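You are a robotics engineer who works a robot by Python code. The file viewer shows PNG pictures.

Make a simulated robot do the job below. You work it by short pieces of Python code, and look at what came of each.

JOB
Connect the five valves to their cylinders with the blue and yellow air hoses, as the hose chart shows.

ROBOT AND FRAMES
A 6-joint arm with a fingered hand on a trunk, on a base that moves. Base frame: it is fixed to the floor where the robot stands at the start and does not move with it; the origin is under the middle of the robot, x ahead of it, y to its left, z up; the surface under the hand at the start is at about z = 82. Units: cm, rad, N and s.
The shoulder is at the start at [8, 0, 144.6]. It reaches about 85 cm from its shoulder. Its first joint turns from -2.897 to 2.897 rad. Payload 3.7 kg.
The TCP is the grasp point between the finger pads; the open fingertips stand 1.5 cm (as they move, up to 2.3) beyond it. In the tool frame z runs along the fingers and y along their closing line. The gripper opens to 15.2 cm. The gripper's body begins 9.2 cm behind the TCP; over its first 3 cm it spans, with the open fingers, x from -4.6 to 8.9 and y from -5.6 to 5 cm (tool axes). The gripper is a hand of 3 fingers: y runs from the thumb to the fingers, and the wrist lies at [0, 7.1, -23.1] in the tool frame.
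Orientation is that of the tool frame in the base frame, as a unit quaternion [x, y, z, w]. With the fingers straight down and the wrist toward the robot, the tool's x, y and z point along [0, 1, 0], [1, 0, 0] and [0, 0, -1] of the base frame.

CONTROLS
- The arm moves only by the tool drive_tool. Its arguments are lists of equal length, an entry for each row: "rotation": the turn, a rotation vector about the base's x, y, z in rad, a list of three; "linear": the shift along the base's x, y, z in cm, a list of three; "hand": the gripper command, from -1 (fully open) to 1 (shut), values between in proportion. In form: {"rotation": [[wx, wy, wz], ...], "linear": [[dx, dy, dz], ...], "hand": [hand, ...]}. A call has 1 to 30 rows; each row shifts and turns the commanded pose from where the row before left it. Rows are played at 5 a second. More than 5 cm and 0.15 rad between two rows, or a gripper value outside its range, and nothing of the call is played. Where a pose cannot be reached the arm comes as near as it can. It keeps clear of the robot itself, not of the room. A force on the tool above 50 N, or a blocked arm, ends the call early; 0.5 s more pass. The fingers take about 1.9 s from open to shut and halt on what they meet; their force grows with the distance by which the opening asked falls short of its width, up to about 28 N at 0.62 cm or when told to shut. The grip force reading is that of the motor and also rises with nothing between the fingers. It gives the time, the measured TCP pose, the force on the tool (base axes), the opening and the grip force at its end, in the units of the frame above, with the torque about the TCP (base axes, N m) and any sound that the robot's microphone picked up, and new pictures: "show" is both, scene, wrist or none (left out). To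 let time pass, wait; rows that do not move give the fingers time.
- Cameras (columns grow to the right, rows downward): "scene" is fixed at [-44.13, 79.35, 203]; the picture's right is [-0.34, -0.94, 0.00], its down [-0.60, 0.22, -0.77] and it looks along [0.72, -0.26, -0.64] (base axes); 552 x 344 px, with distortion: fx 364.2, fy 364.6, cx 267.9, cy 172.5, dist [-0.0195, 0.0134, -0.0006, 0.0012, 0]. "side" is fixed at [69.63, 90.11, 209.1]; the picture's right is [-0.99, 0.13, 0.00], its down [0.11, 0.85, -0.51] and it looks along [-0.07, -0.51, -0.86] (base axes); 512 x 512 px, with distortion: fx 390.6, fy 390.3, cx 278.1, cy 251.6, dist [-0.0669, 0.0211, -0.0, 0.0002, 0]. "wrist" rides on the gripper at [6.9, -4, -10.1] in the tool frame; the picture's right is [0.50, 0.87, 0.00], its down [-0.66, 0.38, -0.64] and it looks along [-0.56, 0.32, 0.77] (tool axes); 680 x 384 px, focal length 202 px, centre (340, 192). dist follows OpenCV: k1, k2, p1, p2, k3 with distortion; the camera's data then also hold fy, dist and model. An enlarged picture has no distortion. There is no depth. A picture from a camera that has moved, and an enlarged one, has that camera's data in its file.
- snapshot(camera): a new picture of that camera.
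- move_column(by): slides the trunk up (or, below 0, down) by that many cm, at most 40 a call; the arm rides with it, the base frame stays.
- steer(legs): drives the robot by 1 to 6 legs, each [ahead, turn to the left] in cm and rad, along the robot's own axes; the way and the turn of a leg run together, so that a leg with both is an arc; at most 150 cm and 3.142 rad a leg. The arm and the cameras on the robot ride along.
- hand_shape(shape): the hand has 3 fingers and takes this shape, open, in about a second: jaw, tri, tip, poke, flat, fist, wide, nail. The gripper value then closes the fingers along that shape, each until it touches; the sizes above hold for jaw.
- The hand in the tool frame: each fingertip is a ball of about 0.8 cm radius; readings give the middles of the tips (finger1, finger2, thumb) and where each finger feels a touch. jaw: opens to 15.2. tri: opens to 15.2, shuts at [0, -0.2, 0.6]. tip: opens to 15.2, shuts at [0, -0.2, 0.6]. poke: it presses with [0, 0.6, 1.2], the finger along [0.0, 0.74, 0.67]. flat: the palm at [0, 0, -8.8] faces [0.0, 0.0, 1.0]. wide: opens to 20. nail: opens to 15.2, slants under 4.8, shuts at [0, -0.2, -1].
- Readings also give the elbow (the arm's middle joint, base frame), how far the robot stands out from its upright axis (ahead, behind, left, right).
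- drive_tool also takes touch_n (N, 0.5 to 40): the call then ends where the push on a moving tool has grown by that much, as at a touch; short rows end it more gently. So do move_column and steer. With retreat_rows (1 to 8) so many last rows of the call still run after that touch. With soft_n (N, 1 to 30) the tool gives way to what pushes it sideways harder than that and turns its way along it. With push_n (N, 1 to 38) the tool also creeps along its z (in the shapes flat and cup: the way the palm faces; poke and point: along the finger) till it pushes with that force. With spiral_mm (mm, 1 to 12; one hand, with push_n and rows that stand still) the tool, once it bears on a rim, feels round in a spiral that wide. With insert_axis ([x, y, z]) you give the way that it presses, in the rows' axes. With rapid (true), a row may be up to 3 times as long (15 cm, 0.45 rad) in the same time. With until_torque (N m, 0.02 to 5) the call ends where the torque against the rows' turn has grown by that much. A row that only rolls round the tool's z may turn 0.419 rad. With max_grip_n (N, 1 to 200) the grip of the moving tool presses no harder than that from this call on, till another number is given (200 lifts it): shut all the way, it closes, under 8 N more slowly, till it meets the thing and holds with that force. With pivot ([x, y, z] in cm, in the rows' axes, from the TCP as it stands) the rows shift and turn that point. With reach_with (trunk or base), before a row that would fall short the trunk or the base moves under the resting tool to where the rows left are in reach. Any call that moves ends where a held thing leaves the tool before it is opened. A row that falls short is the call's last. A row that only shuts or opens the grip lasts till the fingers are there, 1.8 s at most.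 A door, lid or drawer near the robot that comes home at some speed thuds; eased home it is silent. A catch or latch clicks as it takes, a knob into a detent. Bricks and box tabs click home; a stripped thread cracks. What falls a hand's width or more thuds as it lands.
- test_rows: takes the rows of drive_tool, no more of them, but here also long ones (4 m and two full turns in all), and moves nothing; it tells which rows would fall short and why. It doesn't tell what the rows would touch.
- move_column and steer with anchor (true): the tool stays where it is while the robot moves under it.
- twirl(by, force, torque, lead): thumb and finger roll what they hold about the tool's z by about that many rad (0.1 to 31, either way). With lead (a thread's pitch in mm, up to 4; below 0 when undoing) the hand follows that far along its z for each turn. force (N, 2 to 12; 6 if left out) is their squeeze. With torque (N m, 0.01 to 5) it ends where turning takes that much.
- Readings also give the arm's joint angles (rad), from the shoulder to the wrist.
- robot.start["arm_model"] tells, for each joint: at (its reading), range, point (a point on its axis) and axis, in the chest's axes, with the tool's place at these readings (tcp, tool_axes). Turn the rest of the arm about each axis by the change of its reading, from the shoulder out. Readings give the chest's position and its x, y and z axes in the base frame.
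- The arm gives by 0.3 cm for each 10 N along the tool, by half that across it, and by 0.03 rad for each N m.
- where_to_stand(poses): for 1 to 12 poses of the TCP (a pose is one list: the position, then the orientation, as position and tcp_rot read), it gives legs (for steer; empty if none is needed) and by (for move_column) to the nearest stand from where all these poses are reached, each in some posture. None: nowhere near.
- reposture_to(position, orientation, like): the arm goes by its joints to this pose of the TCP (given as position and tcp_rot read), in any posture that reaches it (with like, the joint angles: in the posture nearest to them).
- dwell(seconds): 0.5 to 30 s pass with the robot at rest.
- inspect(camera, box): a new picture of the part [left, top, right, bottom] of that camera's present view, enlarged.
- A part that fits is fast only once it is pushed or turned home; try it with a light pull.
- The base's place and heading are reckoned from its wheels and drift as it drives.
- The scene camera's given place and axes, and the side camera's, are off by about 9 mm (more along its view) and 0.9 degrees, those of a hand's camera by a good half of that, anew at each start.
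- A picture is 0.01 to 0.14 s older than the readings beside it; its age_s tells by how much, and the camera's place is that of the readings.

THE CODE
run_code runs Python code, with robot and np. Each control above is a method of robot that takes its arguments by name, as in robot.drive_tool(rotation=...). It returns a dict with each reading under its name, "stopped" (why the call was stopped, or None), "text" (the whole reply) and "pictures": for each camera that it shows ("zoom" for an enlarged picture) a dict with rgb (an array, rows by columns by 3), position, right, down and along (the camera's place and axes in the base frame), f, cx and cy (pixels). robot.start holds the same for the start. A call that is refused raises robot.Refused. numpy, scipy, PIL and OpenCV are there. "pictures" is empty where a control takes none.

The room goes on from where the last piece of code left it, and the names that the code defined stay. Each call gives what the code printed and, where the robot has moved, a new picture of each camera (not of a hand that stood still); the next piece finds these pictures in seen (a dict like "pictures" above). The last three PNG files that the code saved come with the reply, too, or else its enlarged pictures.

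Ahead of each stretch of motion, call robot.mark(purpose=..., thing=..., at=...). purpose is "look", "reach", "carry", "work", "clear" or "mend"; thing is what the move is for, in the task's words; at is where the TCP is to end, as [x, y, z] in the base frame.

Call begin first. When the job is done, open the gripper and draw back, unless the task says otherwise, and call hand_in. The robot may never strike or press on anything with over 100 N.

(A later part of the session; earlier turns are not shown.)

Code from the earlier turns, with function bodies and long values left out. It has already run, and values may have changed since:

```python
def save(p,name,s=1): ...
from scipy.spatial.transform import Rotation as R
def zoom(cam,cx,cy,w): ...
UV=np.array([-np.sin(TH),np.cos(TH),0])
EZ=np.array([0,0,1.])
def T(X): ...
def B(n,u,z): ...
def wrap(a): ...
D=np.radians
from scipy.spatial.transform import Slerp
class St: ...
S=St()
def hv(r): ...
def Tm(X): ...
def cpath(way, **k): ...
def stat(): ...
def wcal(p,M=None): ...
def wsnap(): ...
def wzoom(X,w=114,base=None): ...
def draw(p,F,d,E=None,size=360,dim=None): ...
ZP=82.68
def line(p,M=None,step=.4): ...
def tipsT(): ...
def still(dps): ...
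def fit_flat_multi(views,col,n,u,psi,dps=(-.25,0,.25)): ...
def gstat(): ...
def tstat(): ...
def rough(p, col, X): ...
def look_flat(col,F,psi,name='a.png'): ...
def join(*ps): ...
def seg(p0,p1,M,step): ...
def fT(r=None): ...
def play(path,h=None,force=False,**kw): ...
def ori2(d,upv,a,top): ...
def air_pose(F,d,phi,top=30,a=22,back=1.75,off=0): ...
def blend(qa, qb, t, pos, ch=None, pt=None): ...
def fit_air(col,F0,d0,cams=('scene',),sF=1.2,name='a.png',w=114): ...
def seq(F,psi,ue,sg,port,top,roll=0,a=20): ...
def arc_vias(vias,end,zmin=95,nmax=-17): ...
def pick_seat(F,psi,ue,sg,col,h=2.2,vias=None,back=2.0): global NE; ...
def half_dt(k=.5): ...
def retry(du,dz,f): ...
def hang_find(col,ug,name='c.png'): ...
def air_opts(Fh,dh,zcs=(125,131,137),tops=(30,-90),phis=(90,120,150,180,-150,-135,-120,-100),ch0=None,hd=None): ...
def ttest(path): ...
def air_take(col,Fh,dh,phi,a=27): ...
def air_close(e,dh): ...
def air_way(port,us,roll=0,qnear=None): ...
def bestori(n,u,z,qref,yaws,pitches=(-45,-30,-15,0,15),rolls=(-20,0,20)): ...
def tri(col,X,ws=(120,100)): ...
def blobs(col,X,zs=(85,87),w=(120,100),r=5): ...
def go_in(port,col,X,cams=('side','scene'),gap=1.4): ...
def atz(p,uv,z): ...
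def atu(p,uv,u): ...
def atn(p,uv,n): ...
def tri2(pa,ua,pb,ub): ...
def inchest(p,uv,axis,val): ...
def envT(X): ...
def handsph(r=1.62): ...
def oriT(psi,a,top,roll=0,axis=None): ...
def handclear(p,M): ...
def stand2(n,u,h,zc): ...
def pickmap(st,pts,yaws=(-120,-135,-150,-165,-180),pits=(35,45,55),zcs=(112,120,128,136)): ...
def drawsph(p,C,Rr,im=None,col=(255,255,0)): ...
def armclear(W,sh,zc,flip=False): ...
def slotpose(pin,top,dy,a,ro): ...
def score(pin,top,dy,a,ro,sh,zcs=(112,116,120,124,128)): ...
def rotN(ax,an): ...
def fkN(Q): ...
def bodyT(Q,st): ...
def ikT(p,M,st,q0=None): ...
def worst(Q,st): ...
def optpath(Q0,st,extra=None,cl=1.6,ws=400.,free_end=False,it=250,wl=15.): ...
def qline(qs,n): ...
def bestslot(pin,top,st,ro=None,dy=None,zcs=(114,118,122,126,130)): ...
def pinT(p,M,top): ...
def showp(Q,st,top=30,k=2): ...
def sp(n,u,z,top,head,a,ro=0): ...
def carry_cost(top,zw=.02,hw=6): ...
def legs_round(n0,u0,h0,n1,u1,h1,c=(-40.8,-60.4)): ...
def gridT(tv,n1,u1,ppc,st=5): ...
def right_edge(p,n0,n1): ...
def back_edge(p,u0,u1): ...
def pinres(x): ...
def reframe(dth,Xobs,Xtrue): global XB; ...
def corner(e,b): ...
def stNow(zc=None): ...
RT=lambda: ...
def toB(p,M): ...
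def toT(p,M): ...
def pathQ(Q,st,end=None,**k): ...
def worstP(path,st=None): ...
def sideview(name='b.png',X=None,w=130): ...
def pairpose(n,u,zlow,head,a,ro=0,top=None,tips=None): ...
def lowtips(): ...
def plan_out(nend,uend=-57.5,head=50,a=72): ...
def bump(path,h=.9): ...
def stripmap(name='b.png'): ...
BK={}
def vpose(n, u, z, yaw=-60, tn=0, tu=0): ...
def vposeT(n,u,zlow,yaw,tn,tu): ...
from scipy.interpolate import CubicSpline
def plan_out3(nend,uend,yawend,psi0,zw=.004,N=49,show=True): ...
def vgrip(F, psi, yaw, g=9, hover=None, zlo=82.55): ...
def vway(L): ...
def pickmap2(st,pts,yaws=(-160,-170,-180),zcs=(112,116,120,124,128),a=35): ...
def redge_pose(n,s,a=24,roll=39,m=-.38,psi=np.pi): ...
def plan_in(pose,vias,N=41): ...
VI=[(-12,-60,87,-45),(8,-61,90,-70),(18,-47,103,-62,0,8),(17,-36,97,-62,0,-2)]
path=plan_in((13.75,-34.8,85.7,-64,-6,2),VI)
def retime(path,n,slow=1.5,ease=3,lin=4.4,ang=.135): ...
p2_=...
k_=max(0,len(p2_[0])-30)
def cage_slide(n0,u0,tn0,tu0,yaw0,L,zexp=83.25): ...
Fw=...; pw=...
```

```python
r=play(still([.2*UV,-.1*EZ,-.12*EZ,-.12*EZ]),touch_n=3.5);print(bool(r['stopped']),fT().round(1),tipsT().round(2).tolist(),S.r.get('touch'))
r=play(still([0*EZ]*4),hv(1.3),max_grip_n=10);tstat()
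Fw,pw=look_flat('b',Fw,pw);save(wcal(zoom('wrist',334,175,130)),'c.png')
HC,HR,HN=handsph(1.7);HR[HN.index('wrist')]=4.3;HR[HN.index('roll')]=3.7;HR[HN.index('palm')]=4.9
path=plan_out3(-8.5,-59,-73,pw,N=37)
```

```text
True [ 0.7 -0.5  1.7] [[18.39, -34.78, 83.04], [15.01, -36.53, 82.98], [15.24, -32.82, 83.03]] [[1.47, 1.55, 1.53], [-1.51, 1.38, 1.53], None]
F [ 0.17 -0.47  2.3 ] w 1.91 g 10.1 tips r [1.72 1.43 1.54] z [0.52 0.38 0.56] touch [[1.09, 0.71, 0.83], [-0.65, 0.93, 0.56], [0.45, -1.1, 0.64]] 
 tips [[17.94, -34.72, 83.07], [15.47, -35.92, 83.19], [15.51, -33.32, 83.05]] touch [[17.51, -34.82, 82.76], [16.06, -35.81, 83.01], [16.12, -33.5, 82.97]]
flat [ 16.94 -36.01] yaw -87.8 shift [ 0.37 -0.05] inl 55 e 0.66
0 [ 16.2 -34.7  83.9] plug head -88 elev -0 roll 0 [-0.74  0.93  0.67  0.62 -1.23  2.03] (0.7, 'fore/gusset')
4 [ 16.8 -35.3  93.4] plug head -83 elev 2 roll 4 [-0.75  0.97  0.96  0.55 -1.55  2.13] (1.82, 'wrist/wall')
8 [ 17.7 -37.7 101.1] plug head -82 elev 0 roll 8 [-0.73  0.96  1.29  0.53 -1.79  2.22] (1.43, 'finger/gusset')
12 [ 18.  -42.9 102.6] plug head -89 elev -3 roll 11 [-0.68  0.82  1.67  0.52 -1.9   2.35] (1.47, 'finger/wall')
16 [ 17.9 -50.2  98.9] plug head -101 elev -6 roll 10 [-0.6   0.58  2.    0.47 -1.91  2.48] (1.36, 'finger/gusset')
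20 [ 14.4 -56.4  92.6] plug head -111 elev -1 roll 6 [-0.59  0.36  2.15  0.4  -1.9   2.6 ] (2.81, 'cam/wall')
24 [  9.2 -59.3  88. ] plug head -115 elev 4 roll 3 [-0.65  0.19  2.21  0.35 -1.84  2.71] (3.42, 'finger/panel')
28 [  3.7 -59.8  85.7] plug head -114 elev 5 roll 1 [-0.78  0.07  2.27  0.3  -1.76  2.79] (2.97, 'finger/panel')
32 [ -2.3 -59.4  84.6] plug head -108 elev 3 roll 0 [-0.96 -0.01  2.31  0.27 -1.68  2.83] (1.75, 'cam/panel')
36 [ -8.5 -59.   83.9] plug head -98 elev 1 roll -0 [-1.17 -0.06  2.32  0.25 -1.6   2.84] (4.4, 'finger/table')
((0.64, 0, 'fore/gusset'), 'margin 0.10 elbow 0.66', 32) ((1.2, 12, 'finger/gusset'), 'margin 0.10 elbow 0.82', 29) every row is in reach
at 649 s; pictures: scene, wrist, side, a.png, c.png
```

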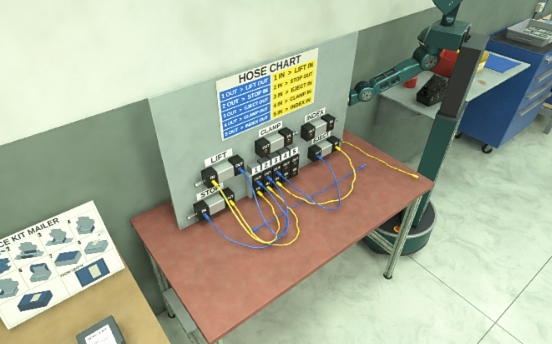

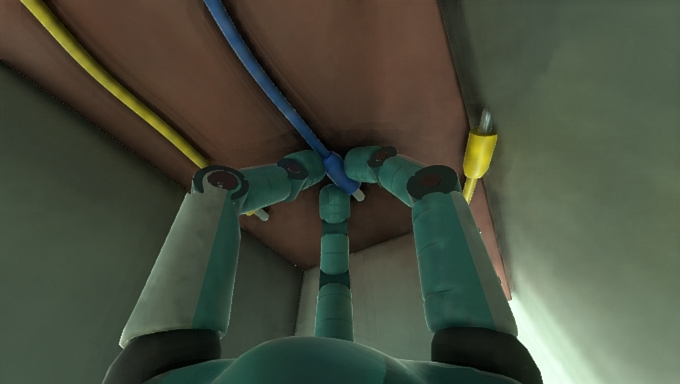

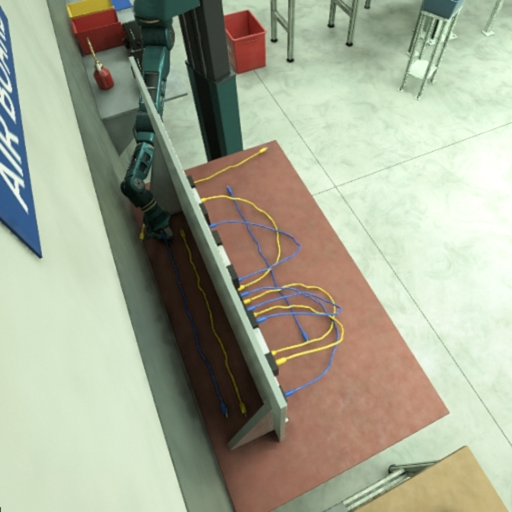

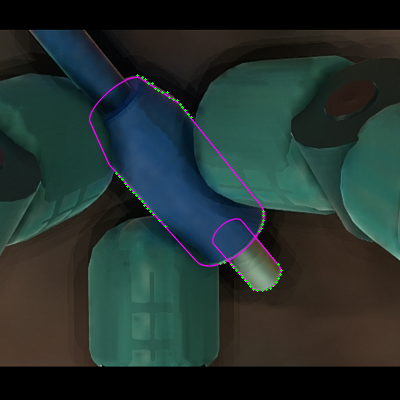

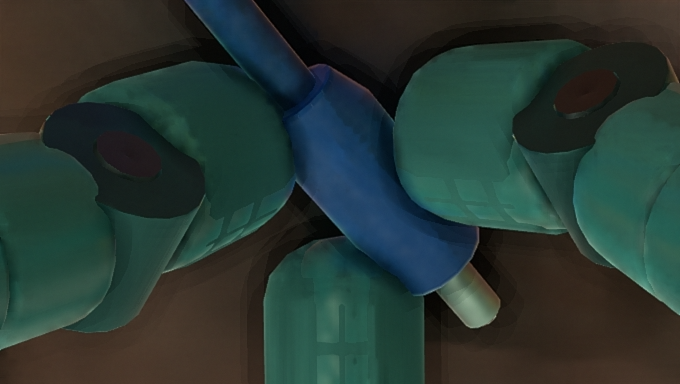

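```python
def lower_end(path):
    t=Tm(path[0]);c=t[:,2]-.6;lim=83.25+np.log1p(np.exp((t[:,0]-1)/2))*2*.5;out=(t[:,1]<-54);dz=np.where(out,np.minimum(0,lim-c),0)*np.clip((15-t[:,0])/6,0,1)
    return path[0]+np.outer(dz,EZ),path[1]
def carry_out(path,g=10):
    path=lower_end(path);print(worstP(path),worstP((path[0][3:],path[1][3:])),Tm(path[0])[-12::2].round(1).tolist())
    robot.mark(purpose='carry',thing=S.thing+', out to the right strip',at=path[0][-1].tolist());r0=np.hypot(S.tips[:,0],S.tips[:,1])
    k_=int(np.argmax(Tm(path[0])[:,2]>87.5))+1;r=play((path[0][:k_],path[1][:k_]),max_grip_n=g);gstat();r1=np.hypot(S.tips[:,0],S.tips[:,1]);t=S.r.get('touch')
    if r['stopped'] or not t or any(v is None for v in t) or r0.sum()-r1.sum()>.3: print('grip changed');save(wcal(zoom('wrist',334,175,130)),'c.png');return path,k_
    r=play((path[0][k_:],path[1][k_:]),max_grip_n=g);stat();tstat();stripmap();save(wsnap(),'c.png',1.5);return path,None
path,k_=carry_out(path)
```

```text
((0.64, 0, 'fore/gusset'), 'margin 0.10 elbow 0.66', 32) ((1.2, 12, 'finger/gusset'), 'margin 0.10 elbow 0.82', 29) [[12.2, -58.0, 90.2], [8.5, -59.4, 87.6], [4.2, -59.8, 85.6], [-0.4, -59.5, 84.3], [-5.1, -59.1, 83.9], [-7.9, -59.0, 83.9]]
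F [-0.32 -0.01 -0.5 ] w 1.85 g 10.3 tips r [1.72 1.38 1.54] z [0.52 0.52 0.56] touch [[0.92, 0.58, 0.76], [-0.68, 0.89, 0.61], [0.38, -1.09, 0.58]] 
T [ -8.26 -58.67  83.75] err [ 0.14  0.38 -0.1 ] 0.009 F [0.61 0.65 0.7 ] q [-1.16 -0.07  2.3   0.26 -1.58  2.83] zc 127.89 tips r [1.67 1.5  1.41] z [0.42 0.55 0.34] grip 6.8 
F [0.61 0.65 0.7 ] w 1.93 g 6.8 tips r [1.67 1.5  1.41] z [0.42 0.55 0.34] touch [[0.89, 0.43, 0.63], [-0.8, 1.02, 0.78], [0.38, -1.03, 0.73]] 
 tips [[-6.64, -59.08, 83.32], [-9.27, -59.78, 83.21], [-8.65, -57.32, 83.4]] touch [[-7.28, -58.83, 83.12], [-8.73, -59.88, 82.98], [-8.2, -57.58, 83.01]]
at 656 s; pictures: scene, wrist, side, b.png, c.png
```

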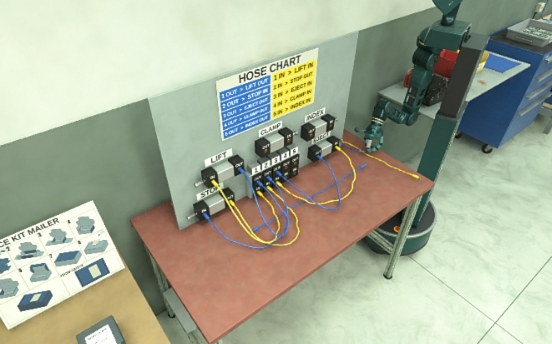

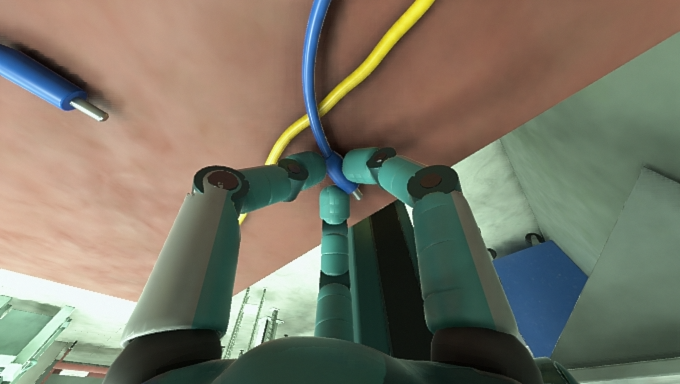

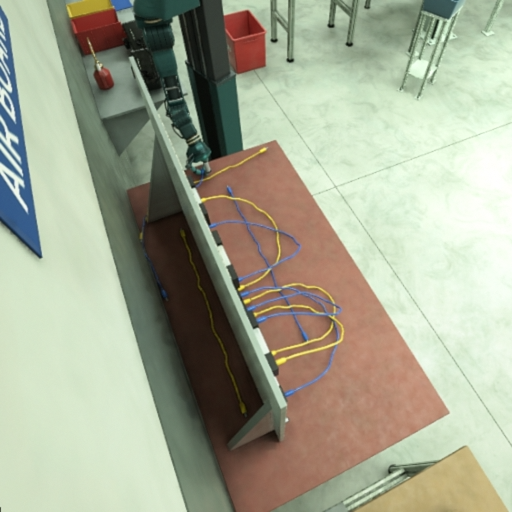

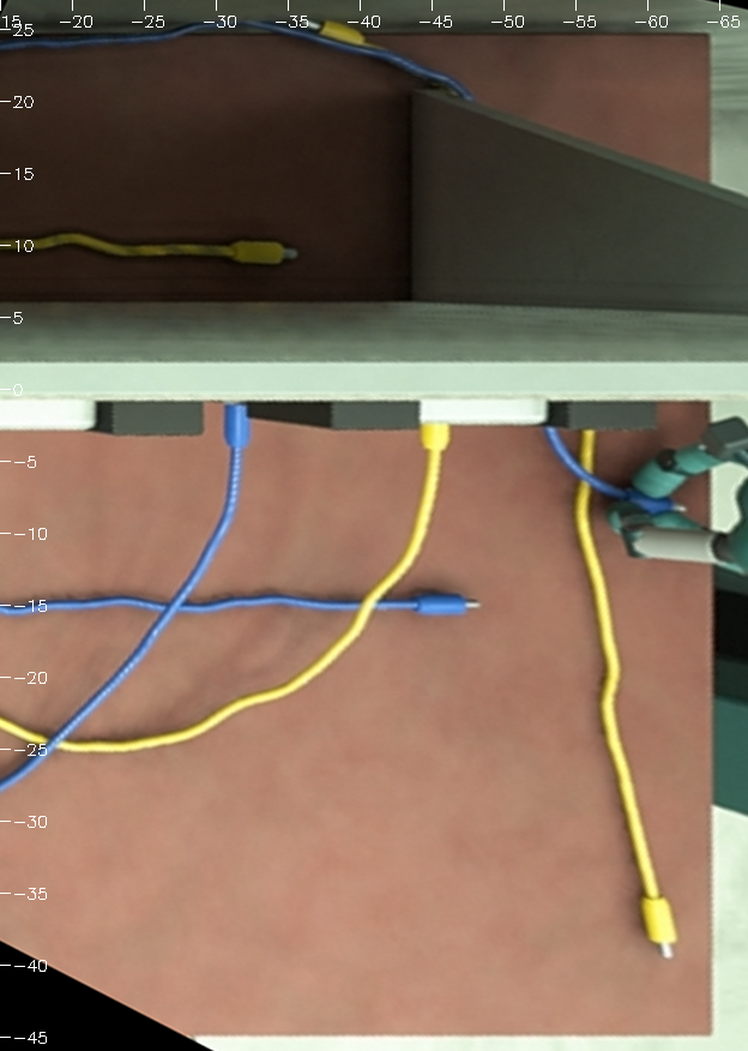

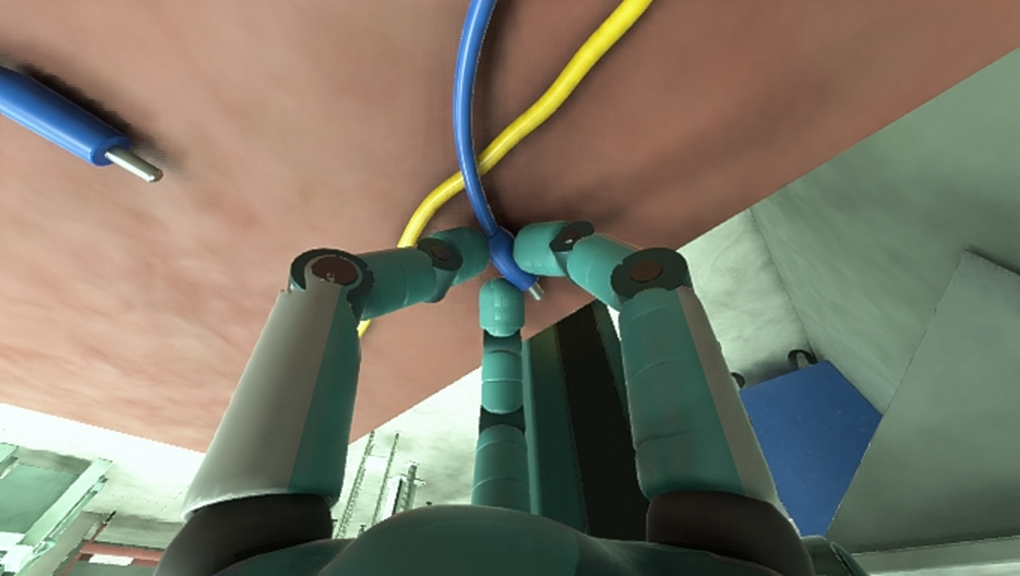

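```python
st=stNow();L=[]
for (n,u,z) in((-10.5,-57.5,84.0),(-16,-55.5,84.1),(-23,-55,84.0),(-29,-55,83.6),(-33.5,-55.2,83.2)):
    y_=next(y_ for y_ in np.arange(-80,0,1.) if 0<ikT(*vpose(n,u,z,y_),st)[5]<2.9);L.append((n,u,z,y_))
print(L);way=vway(L);path=cpath(way,lin=2.0,ang=.08);print(worstP(path),ttest(path))
robot.mark(purpose='carry',thing=S.thing+', to the front of the table',at=way[-1][0].tolist())
r=play(path,max_grip_n=11);stat();tstat();stripmap();save(wsnap(),'c.png',1.5)
```

```text
[(-10.5, -57.5, 84.0, np.float64(-72.0)), (-16, -55.5, 84.1, np.float64(-63.0)), (-23, -55, 84.0, np.float64(-53.0)), (-29, -55, 83.6, np.float64(-45.0)), (-33.5, -55.2, 83.2, np.float64(-40.0))]
((3.7, 15, 'finger/table'), 'margin 0.11 elbow 1.91', 16) every row is in reach
STOP: stopped in row 12: the held thing left the tool; the commanded pose is now the measured one
T [-23.96 -54.7   84.52] err [0. 0. 0.] 0.000 F [-0.23  0.28  0.5 ] q [-1.64  0.14  2.08  0.18 -1.55  2.9 ] zc 127.96 tips r [1.27 1.26 0.54] z [0.5  0.57 0.06] grip 10.9 
F [-0.23  0.28  0.5 ] w 1.45 g 10.9 tips r [1.27 1.26 0.54] z [0.5  0.57 0.06] touch [[0.67, 0.83, 1.23], [-0.76, 0.98, 1.23], [0.54, -0.53, 1.11]] 
 tips [[-22.7, -54.54, 84.03], [-24.48, -55.85, 83.94], [-24.27, -54.26, 84.46]] touch [[-22.91, -54.94, 83.3], [-23.94, -55.94, 83.29], [-23.85, -53.95, 83.41]]
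at 659 s; pictures: scene, wrist, side, b.png, c.png
```

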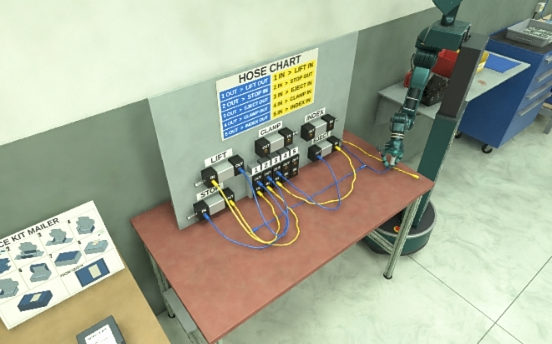

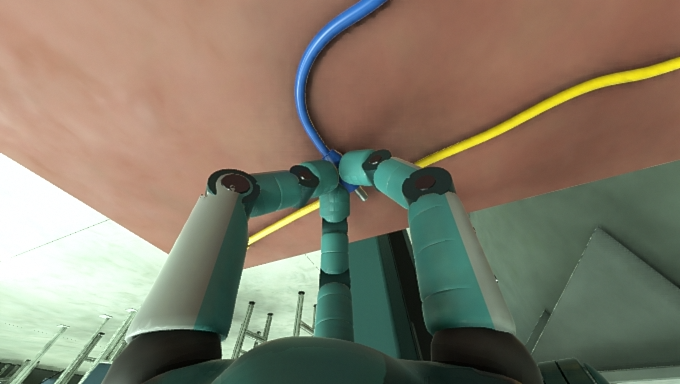

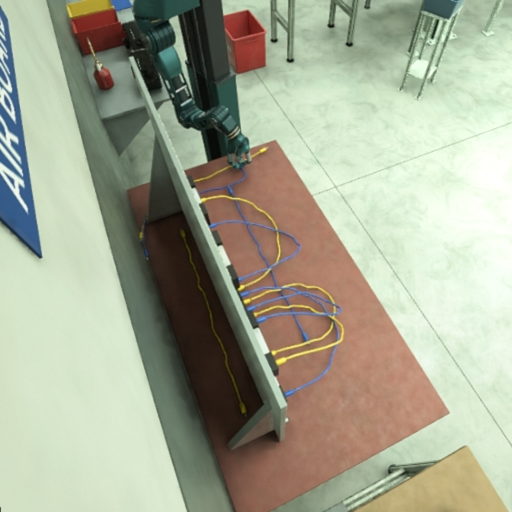

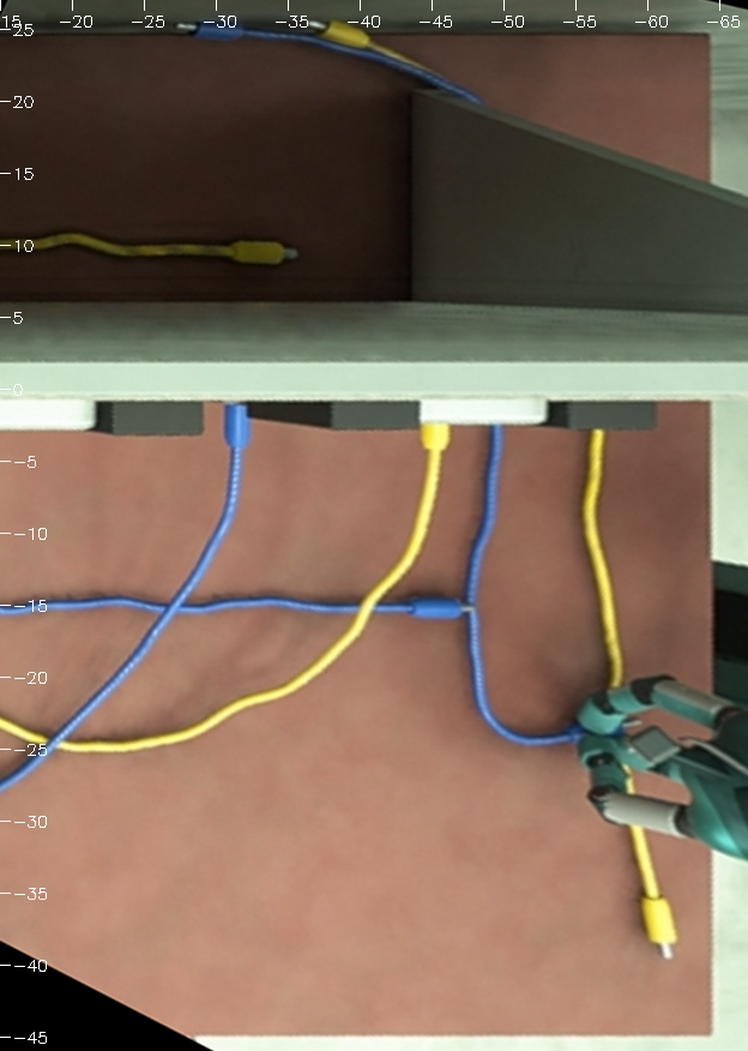

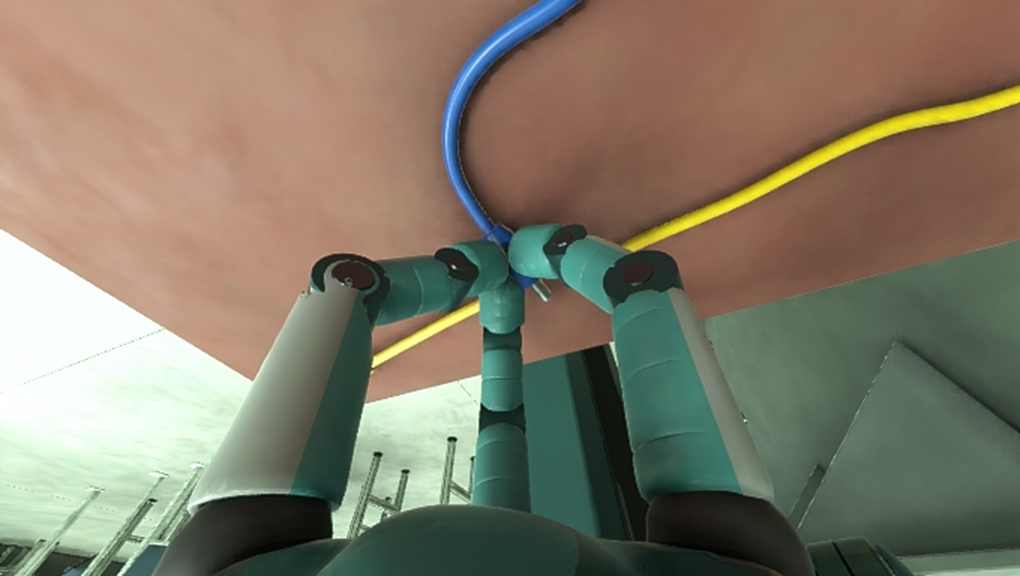

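```python
robot.mark(purpose='mend',thing=S.thing,at=(S.cp+1.5*EZ).tolist())
play(still([.15*EZ,.3*EZ,.5*EZ,.5*EZ]),[hv(1.6),hv(2.0),hv(2.15),hv(2.15)]);gstat();stripmap()
S.wp=wsnap();save(S.wp,'c.png',1.5)
```

```text
F [-0.47 -0.17  0.  ] w 2.85 g 0.1 tips r [2.19 2.22 2.23] z [0.59 0.51 0.56] touch None
at 660 s; pictures: scene, wrist, side, b.png, c.png
```

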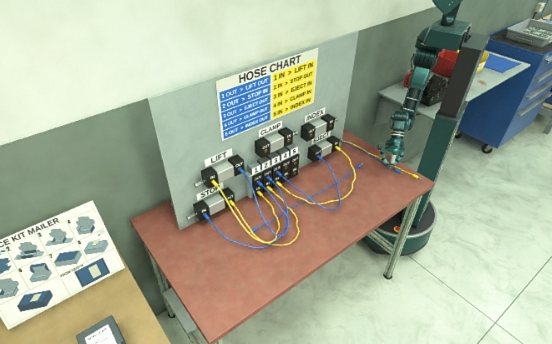

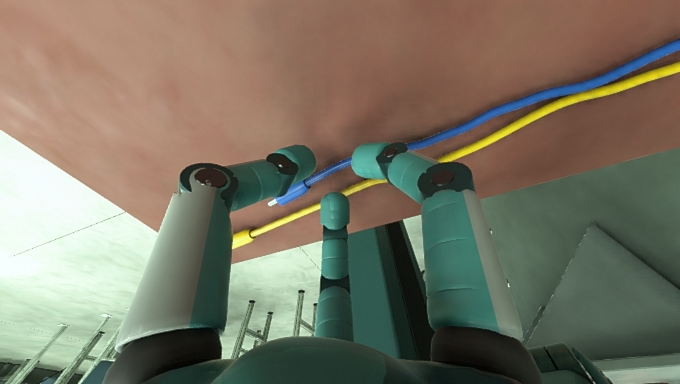

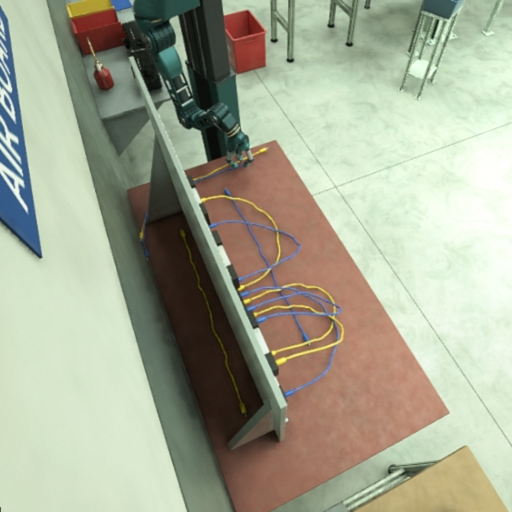

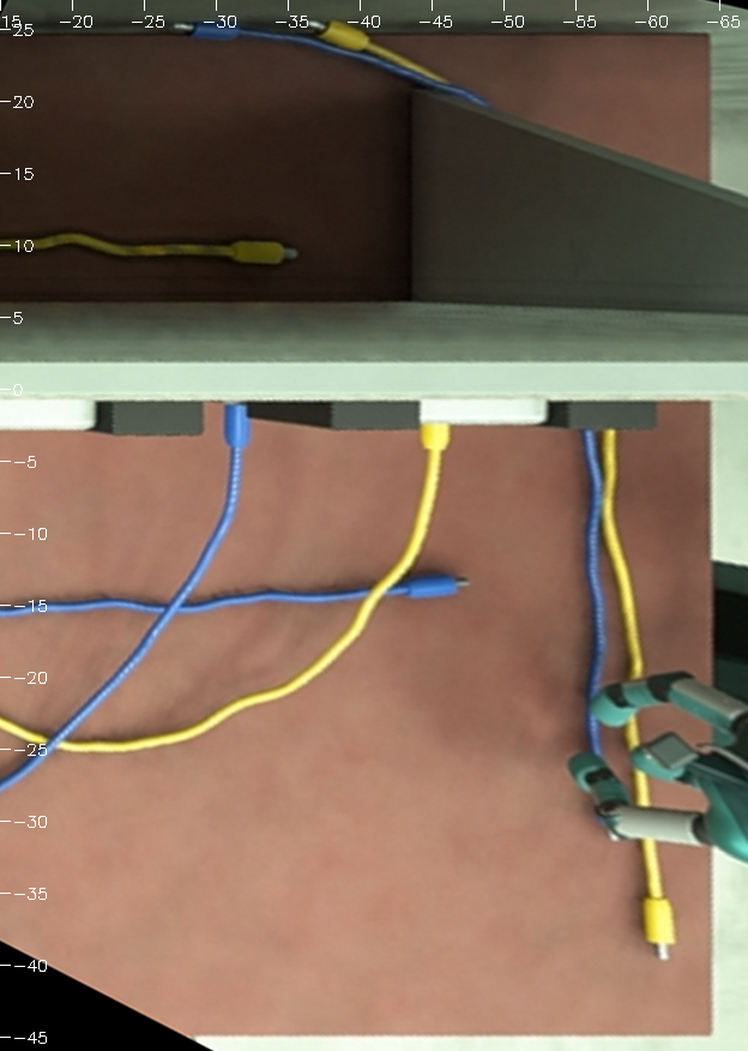

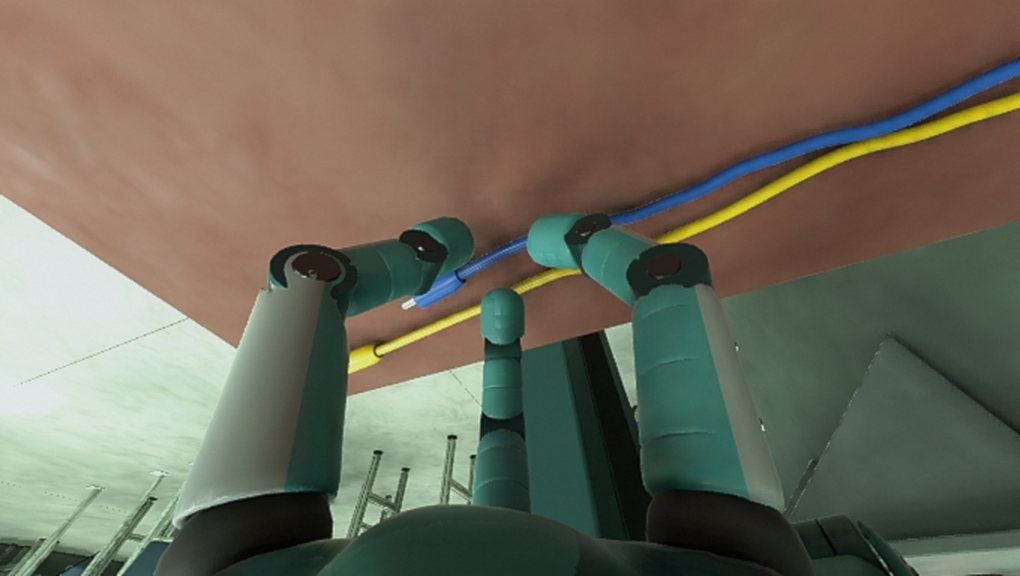

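```python
def wlocate(col,X,w=150):
    S.wp=wsnap();pc_=wcal(wzoom(X,w));n_,u_,a_=rough(pc_,col,X);x_,(F_,d_,_),Es,e=fit_flat_multi([pc_],col,n_,u_,a_,dps=(-.12,0,.12));print('F',x_[:2],'yaw %.1f'%np.degrees(x_[2]),'e %.2f'%e);save(draw(pc_,F_,d_,Es[0],size=400),'a.png');return F_,x_[2],e
Fw,pw,e=wlocate('b',B(-28.7,-56.5,82.7))
assert e<1.3 and abs(np.degrees(wrap(pw-D(-172))))<15
y_=np.degrees(wrap(pw+D(150)));ok=vgrip(Fw,pw,y_,g=7);print(ok,y_)
if ok:
    c=T(S.p);way=vway([(c[0]-1.5,c[1]+.3,83.6,y_-1),(-34,-55.2,83.6,y_-4),(-38.8,-54.8,83.15,y_-5)]);path=cpath(way,lin=2.,ang=.08);print(worstP(path))
    robot.mark(purpose='carry',thing=S.thing+', to the front of the table',at=way[-1][0].tolist());r=play(path,max_grip_n=7);tstat()
    robot.mark(purpose='clear',thing=S.thing,at=(S.cp+2.5*EZ).tolist())
    play(still([-.08*EZ,0*EZ,0*EZ,.5*EZ,1.2*EZ]),[hv(1.9)]+[hv(2.15)]*4);gstat()
stripmap()
```

```text
F [-30.04 -56.4 ] yaw -169.9 e 0.35
((5.2, 6, 'finger/table'), 'margin 0.13 elbow 2.00', 7)
True [0.1 0.2 1.7] [[-26.9, -54.26, 83.05], [-28.11, -57.85, 83.14], [-30.65, -54.9, 83.07]] [-28.72 -55.78]
F [0.87 0.47 0.8 ] w 1.94 g 6.1 tips r [1.31 1.7  1.47] z [0.38 0.62 0.44] touch [[0.59, 0.9, 0.58], [-1.09, 0.57, 0.72], [-0.58, -1.08, 0.6]] 
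 tips [[-27.56, -54.87, 83.26], [-28.27, -57.38, 83.03], [-29.96, -55.22, 83.19]] touch [[-27.53, -55.46, 83.06], [-28.41, -56.93, 82.92], [-29.78, -55.89, 83.04]]
True -19.897926374210858
((3.65, 7, 'finger/table'), 'margin 0.29 elbow 1.74', 8)
F [0.12 0.38 0.1 ] w 1.77 g 6.9 tips r [1.4 1.7 1.4] z [0.61 0.62 0.51] touch [[0.63, 0.81, 0.63], [-0.92, 0.62, 0.66], [-0.46, -1.13, 0.58]] 
 tips [[-37.51, -54.05, 83.14], [-38.51, -56.53, 83.13], [-39.96, -54.3, 83.24]] touch [[-37.67, -54.61, 83.12], [-38.49, -55.93, 83.09], [-39.88, -54.78, 83.17]]
F [-0.1   0.34  0.3 ] w 2.61 g 0.1 tips r [2.04 2.19 2.12] z [0.57 0.57 0.53] touch None
at 669 s; pictures: scene, wrist, side, a.png, b.png
```

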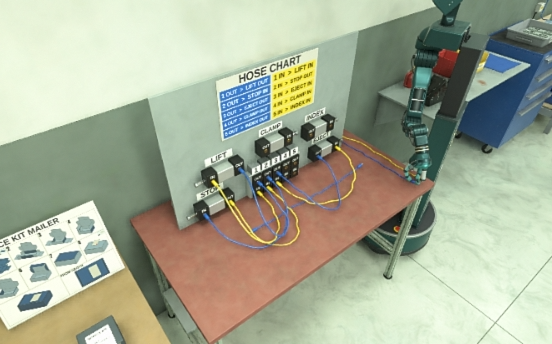

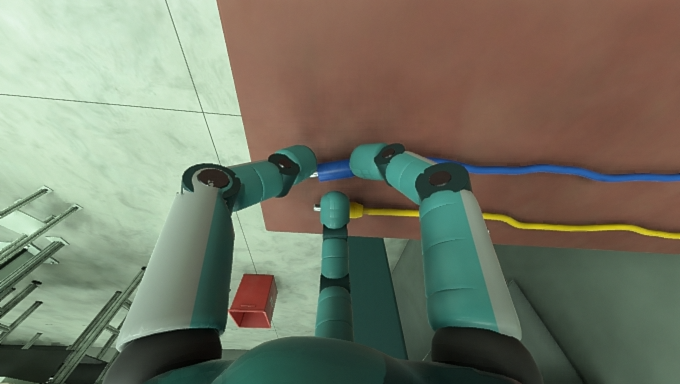

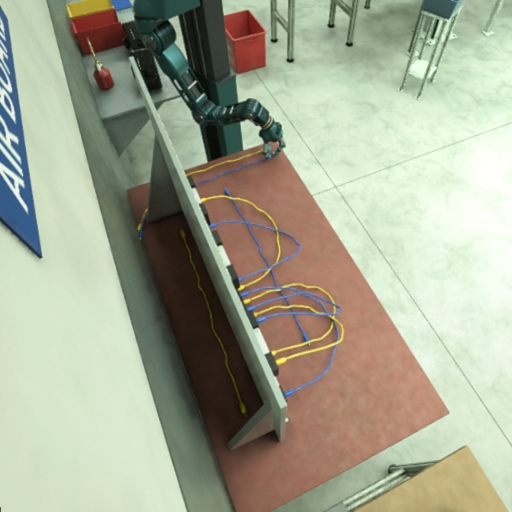

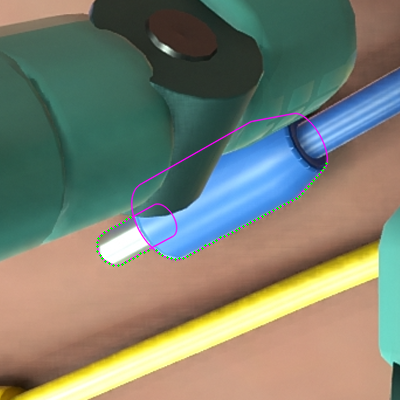

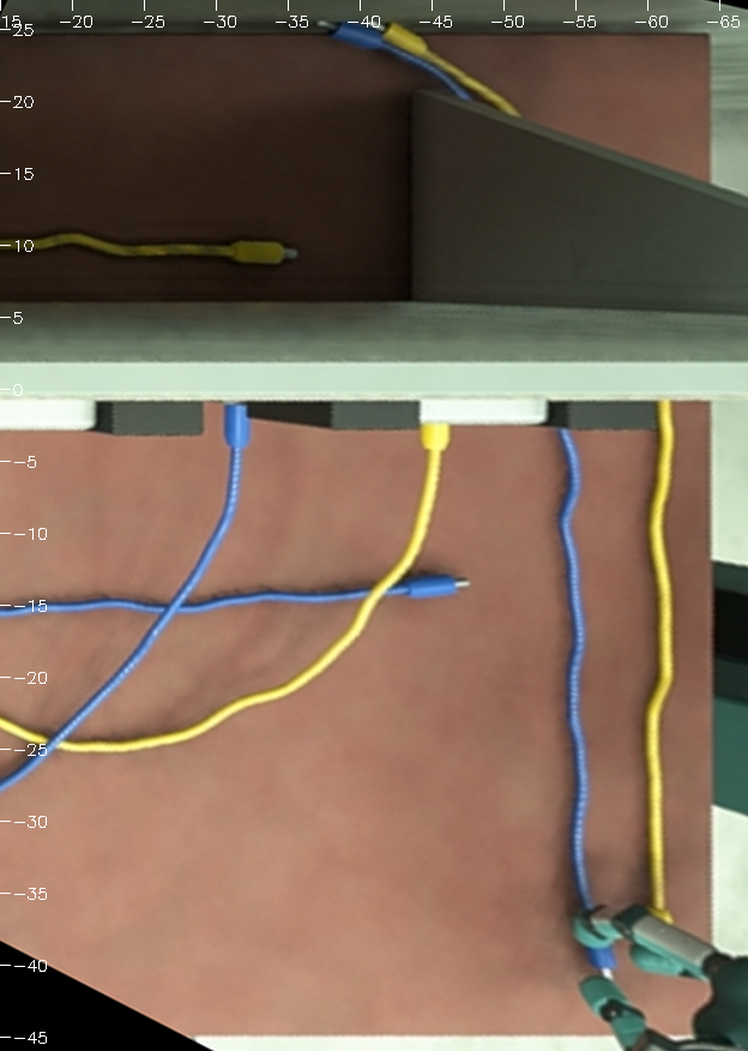

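```python
HC,HR,HN=handsph(2.15);HR[HN.index('wrist')]=4.3;HR[HN.index('roll')]=3.7;HR[HN.index('palm')]=4.9
st=stNow();tp_=2.15*np.array([[np.cos(D(t)),np.sin(D(t)),0] for t in(30,150,270)])+[0,0,.6]
def vtest(n,u,y,tn,tu):
    p,M=vpose(n,u,83,y,tn,tu);w=p+tp_@M.T;p=p+[0,0,83-w[:,2].min()];w=p+tp_@M.T;q=ikT(p,M,st)
    return ((-9,0,'') if q is None or q[2]<.5 else worst(q,st)),w
for n,us in((9.1,(-32.4,-31.5)),(11,(-32,)),(13,(-32.4,)),(15,(-32.6,)),(16.3,(-32.8,))):
  for u in us:
    c=[]
    for y in(-45,-50,-55,-60,-65):
        for tn in range(-22,5,2):
            for tu in range(0,25,2):
                w_,t_=vtest(n,u,y,tn,tu);c.append((min(w_[0],.7)-.5*(t_[1,2]-83)-.25*(t_[2,2]-83),y,tn,tu,w_,t_.round(1).tolist()))
    print(n,u);[print('    ',*o[1:]) for o in sorted(c,key=lambda o:-o[0])[:2]]
```

```text
9.1 -32.4
     -55 -20 16 (0.59, 0, 'finger/panel') [[11.1, -32.2, 83.0], [8.1, -34.3, 83.5], [8.1, -30.7, 84.6]]
     -55 -20 18 (0.51, 0, 'roll/gusset') [[11.1, -32.2, 83.0], [8.0, -34.3, 83.4], [8.1, -30.7, 84.6]]
9.1 -31.5
     -55 -20 16 (0.59, 0, 'finger/panel') [[11.1, -31.3, 83.0], [8.1, -33.4, 83.5], [8.1, -29.8, 84.6]]
     -55 -20 18 (0.52, 0, 'finger/panel') [[11.1, -31.3, 83.0], [8.0, -33.4, 83.4], [8.1, -29.8, 84.6]]
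11 -32
     -50 -12 16 (0.81, 0, 'fore/gusset') [[13.1, -31.6, 83.1], [10.2, -33.9, 83.0], [9.7, -30.4, 84.1]]
     -50 -12 14 (0.68, 0, 'fore/gusset') [[13.1, -31.6, 83.0], [10.2, -34.0, 83.0], [9.7, -30.4, 84.0]]
13 -32.4
     -50 -6 10 (0.68, 0, 'fore/gusset') [[15.1, -32.0, 83.1], [12.2, -34.4, 83.0], [11.7, -30.8, 83.7]]
     -55 -8 12 (0.74, 0, 'wrist/wall') [[15.1, -32.2, 83.0], [12.0, -34.3, 83.0], [11.8, -30.7, 83.8]]
15 -32.6
     -60 -4 8 (0.7, 0, 'wrist/wall') [[17.1, -32.6, 83.0], [13.9, -34.4, 83.0], [13.9, -30.8, 83.5]]
     -55 -2 8 (0.76, 0, 'fore/gusset') [[17.1, -32.4, 83.2], [14.1, -34.5, 83.0], [13.8, -30.9, 83.5]]
16.3 -32.8
     -65 -2 6 (0.72, 0, 'wrist/wall') [[18.4, -33.0, 83.0], [15.1, -34.6, 83.0], [15.4, -30.9, 83.4]]
     -60 0 6 (0.73, 0, 'fore/gusset') [[18.4, -32.8, 83.2], [15.2, -34.7, 83.0], [15.2, -30.9, 83.4]]
at 669 s; pictures: none, as the robot has not moved
```

```python
for a in((9.1,-31.4,-55,-20,17),(10.2,-31.7,-54,-15.5,16.5),(11.5,-32.1,-54,-11.5,16),(13.3,-32.7,-55,-8,14),(15.3,-33.4,-56,-3.5,11),(16.1,-34.2,-58,-1,5),(16.5,-34.6,-58,0,1)): w_,t_=vtest(*a);print(a,w_,t_[:,2].round(2))
S.thing='second yellow hose behind the panel'
path=plan_in((9.4,-31.4,86.4,-55,-20,17),[(-12,-60,87,-45),(8,-61,90,-70),(18,-47,103,-62,0,8),(15,-36,98,-60,-6,4)])
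p2_=retime(path,30,slow=1.35,ease=2);w_=worstP(p2_);print(w_)
if len(p2_[0])<=30 and w_[0][0]>.6:
    robot.mark(purpose='reach',thing=S.thing,at=B(9.5,-32,83.5).tolist());play(p2_);stat();print(tipsT().round(2).tolist())
    Fw,pw=look_flat('y',BK['yC'][0],BK['yC'][1]);save(S.wp,'c.png',2);sideview()
```

```text
(9.1, -31.4, -55, -20, 17) (0.55, 0, 'finger/panel') [83.   83.46 84.59]
(10.2, -31.7, -54, -15.5, 16.5) (0.69, 0, 'fore/gusset') [83.   83.21 84.32]
(11.5, -32.1, -54, -11.5, 16) (0.85, 0, 'fore/gusset') [83.   83.01 84.09]
(13.3, -32.7, -55, -8, 14) (0.49, 0, 'wrist/wall') [83.09 83.   83.93]
(15.3, -33.4, -56, -3.5, 11) (0.21, 0, 'wrist/wall') [83.21 83.   83.72]
(16.1, -34.2, -58, -1, 5) (0.56, 0, 'wrist/wall') [83.12 83.   83.33]
(16.5, -34.6, -58, 0, 1) (-9, 0, '') [83.03 83.   83.06]
hover (0.44, 0, 'wrist/wall')
((0.44, 37, 'wrist/wall'), 'margin 0.12 elbow 0.75', 38) ((1.24, 34, 'wrist/wall'), 'margin 0.12 elbow 0.89', 35) every row is in reach
[[-38.0, -55.0, 86.0], [-32.0, -55.0, 87.0], [-23.0, -56.0, 88.0], [-14.0, -58.0, 88.0], [-6.0, -59.0, 89.0], [3.0, -59.0, 92.0], [11.0, -57.0, 95.0], [16.0, -53.0, 100.0], [18.0, -45.0, 105.0], [18.0, -37.0, 105.0], [15.0, -32.0, 98.0], [12.0, -30.0, 91.0], [10.0, -31.0, 87.0]]
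((0.44, 29, 'wrist/wall'), 'margin 0.12 elbow 0.75', 30)
at 669 s; pictures: scene, wrist, side
```

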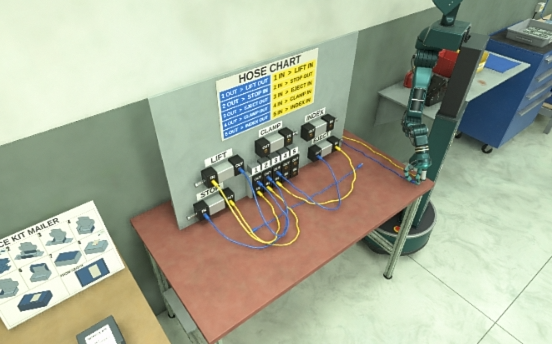

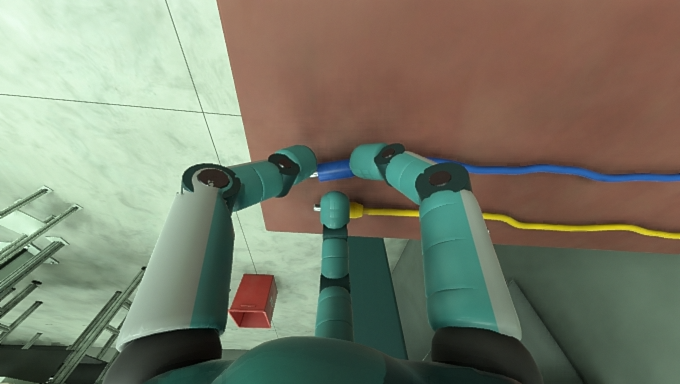

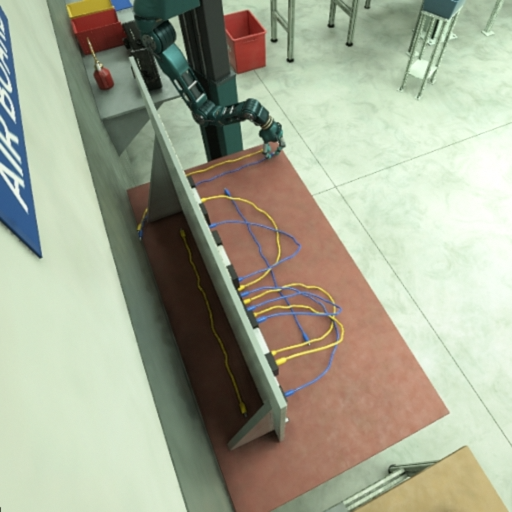

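```python
path=plan_in((9.5,-31.4,86.4,-55,-18.3,17),[(-12,-60,87,-45),(8,-61,90,-70),(18,-47,103,-62,0,8),(15,-36,98,-60,-6,4)])
p2_=retime(path,30,slow=1.35,ease=2);w_=worstP(p2_);print(w_)
if len(p2_[0])<=30 and w_[0][0]>.6:
    robot.mark(purpose='reach',thing=S.thing,at=B(9.5,-32,83.5).tolist());play(p2_);stat();print(tipsT().round(2).tolist())
    Fw,pw=look_flat('y',BK['yC'][0],BK['yC'][1]);save(S.wp,'c.png',2);sideview()
```

```text
hover (0.84, 0, 'finger/panel')
((0.83, 36, 'finger/panel'), 'margin 0.12 elbow 0.79', 37) ((1.42, 33, 'wrist/wall'), 'margin 0.12 elbow 0.95', 34) every row is in reach
[[-38.0, -55.0, 86.0], [-32.0, -55.0, 87.0], [-23.0, -56.0, 88.0], [-14.0, -58.0, 88.0], [-5.0, -60.0, 89.0], [3.0, -59.0, 92.0], [11.0, -57.0, 96.0], [17.0, -52.0, 101.0], [18.0, -44.0, 105.0], [17.0, -36.0, 104.0], [15.0, -32.0, 97.0], [11.0, -31.0, 90.0], [10.0, -32.0, 87.0]]
((0.83, 29, 'finger/panel'), 'margin 0.12 elbow 0.79', 30)
T [  9.78 -31.49  86.94] err [ 0.08  0.11 -0.01] 0.006 F [0.22 0.04 0.  ] q [-0.7   0.84  0.76  1.09 -1.25  1.87] zc 127.95 tips r [2.15 2.19 2.12] z [0.64 0.57 0.53] grip 0.1 
[[11.63, -31.2, 85.7], [8.55, -33.22, 86.16], [8.63, -29.67, 87.33]]
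flat [  9.58 -33.74] yaw -92.4 shift [0.12 0.18] inl 61 e 1.06
at 676 s; pictures: scene, wrist, side, a.png, c.png, b.png
```

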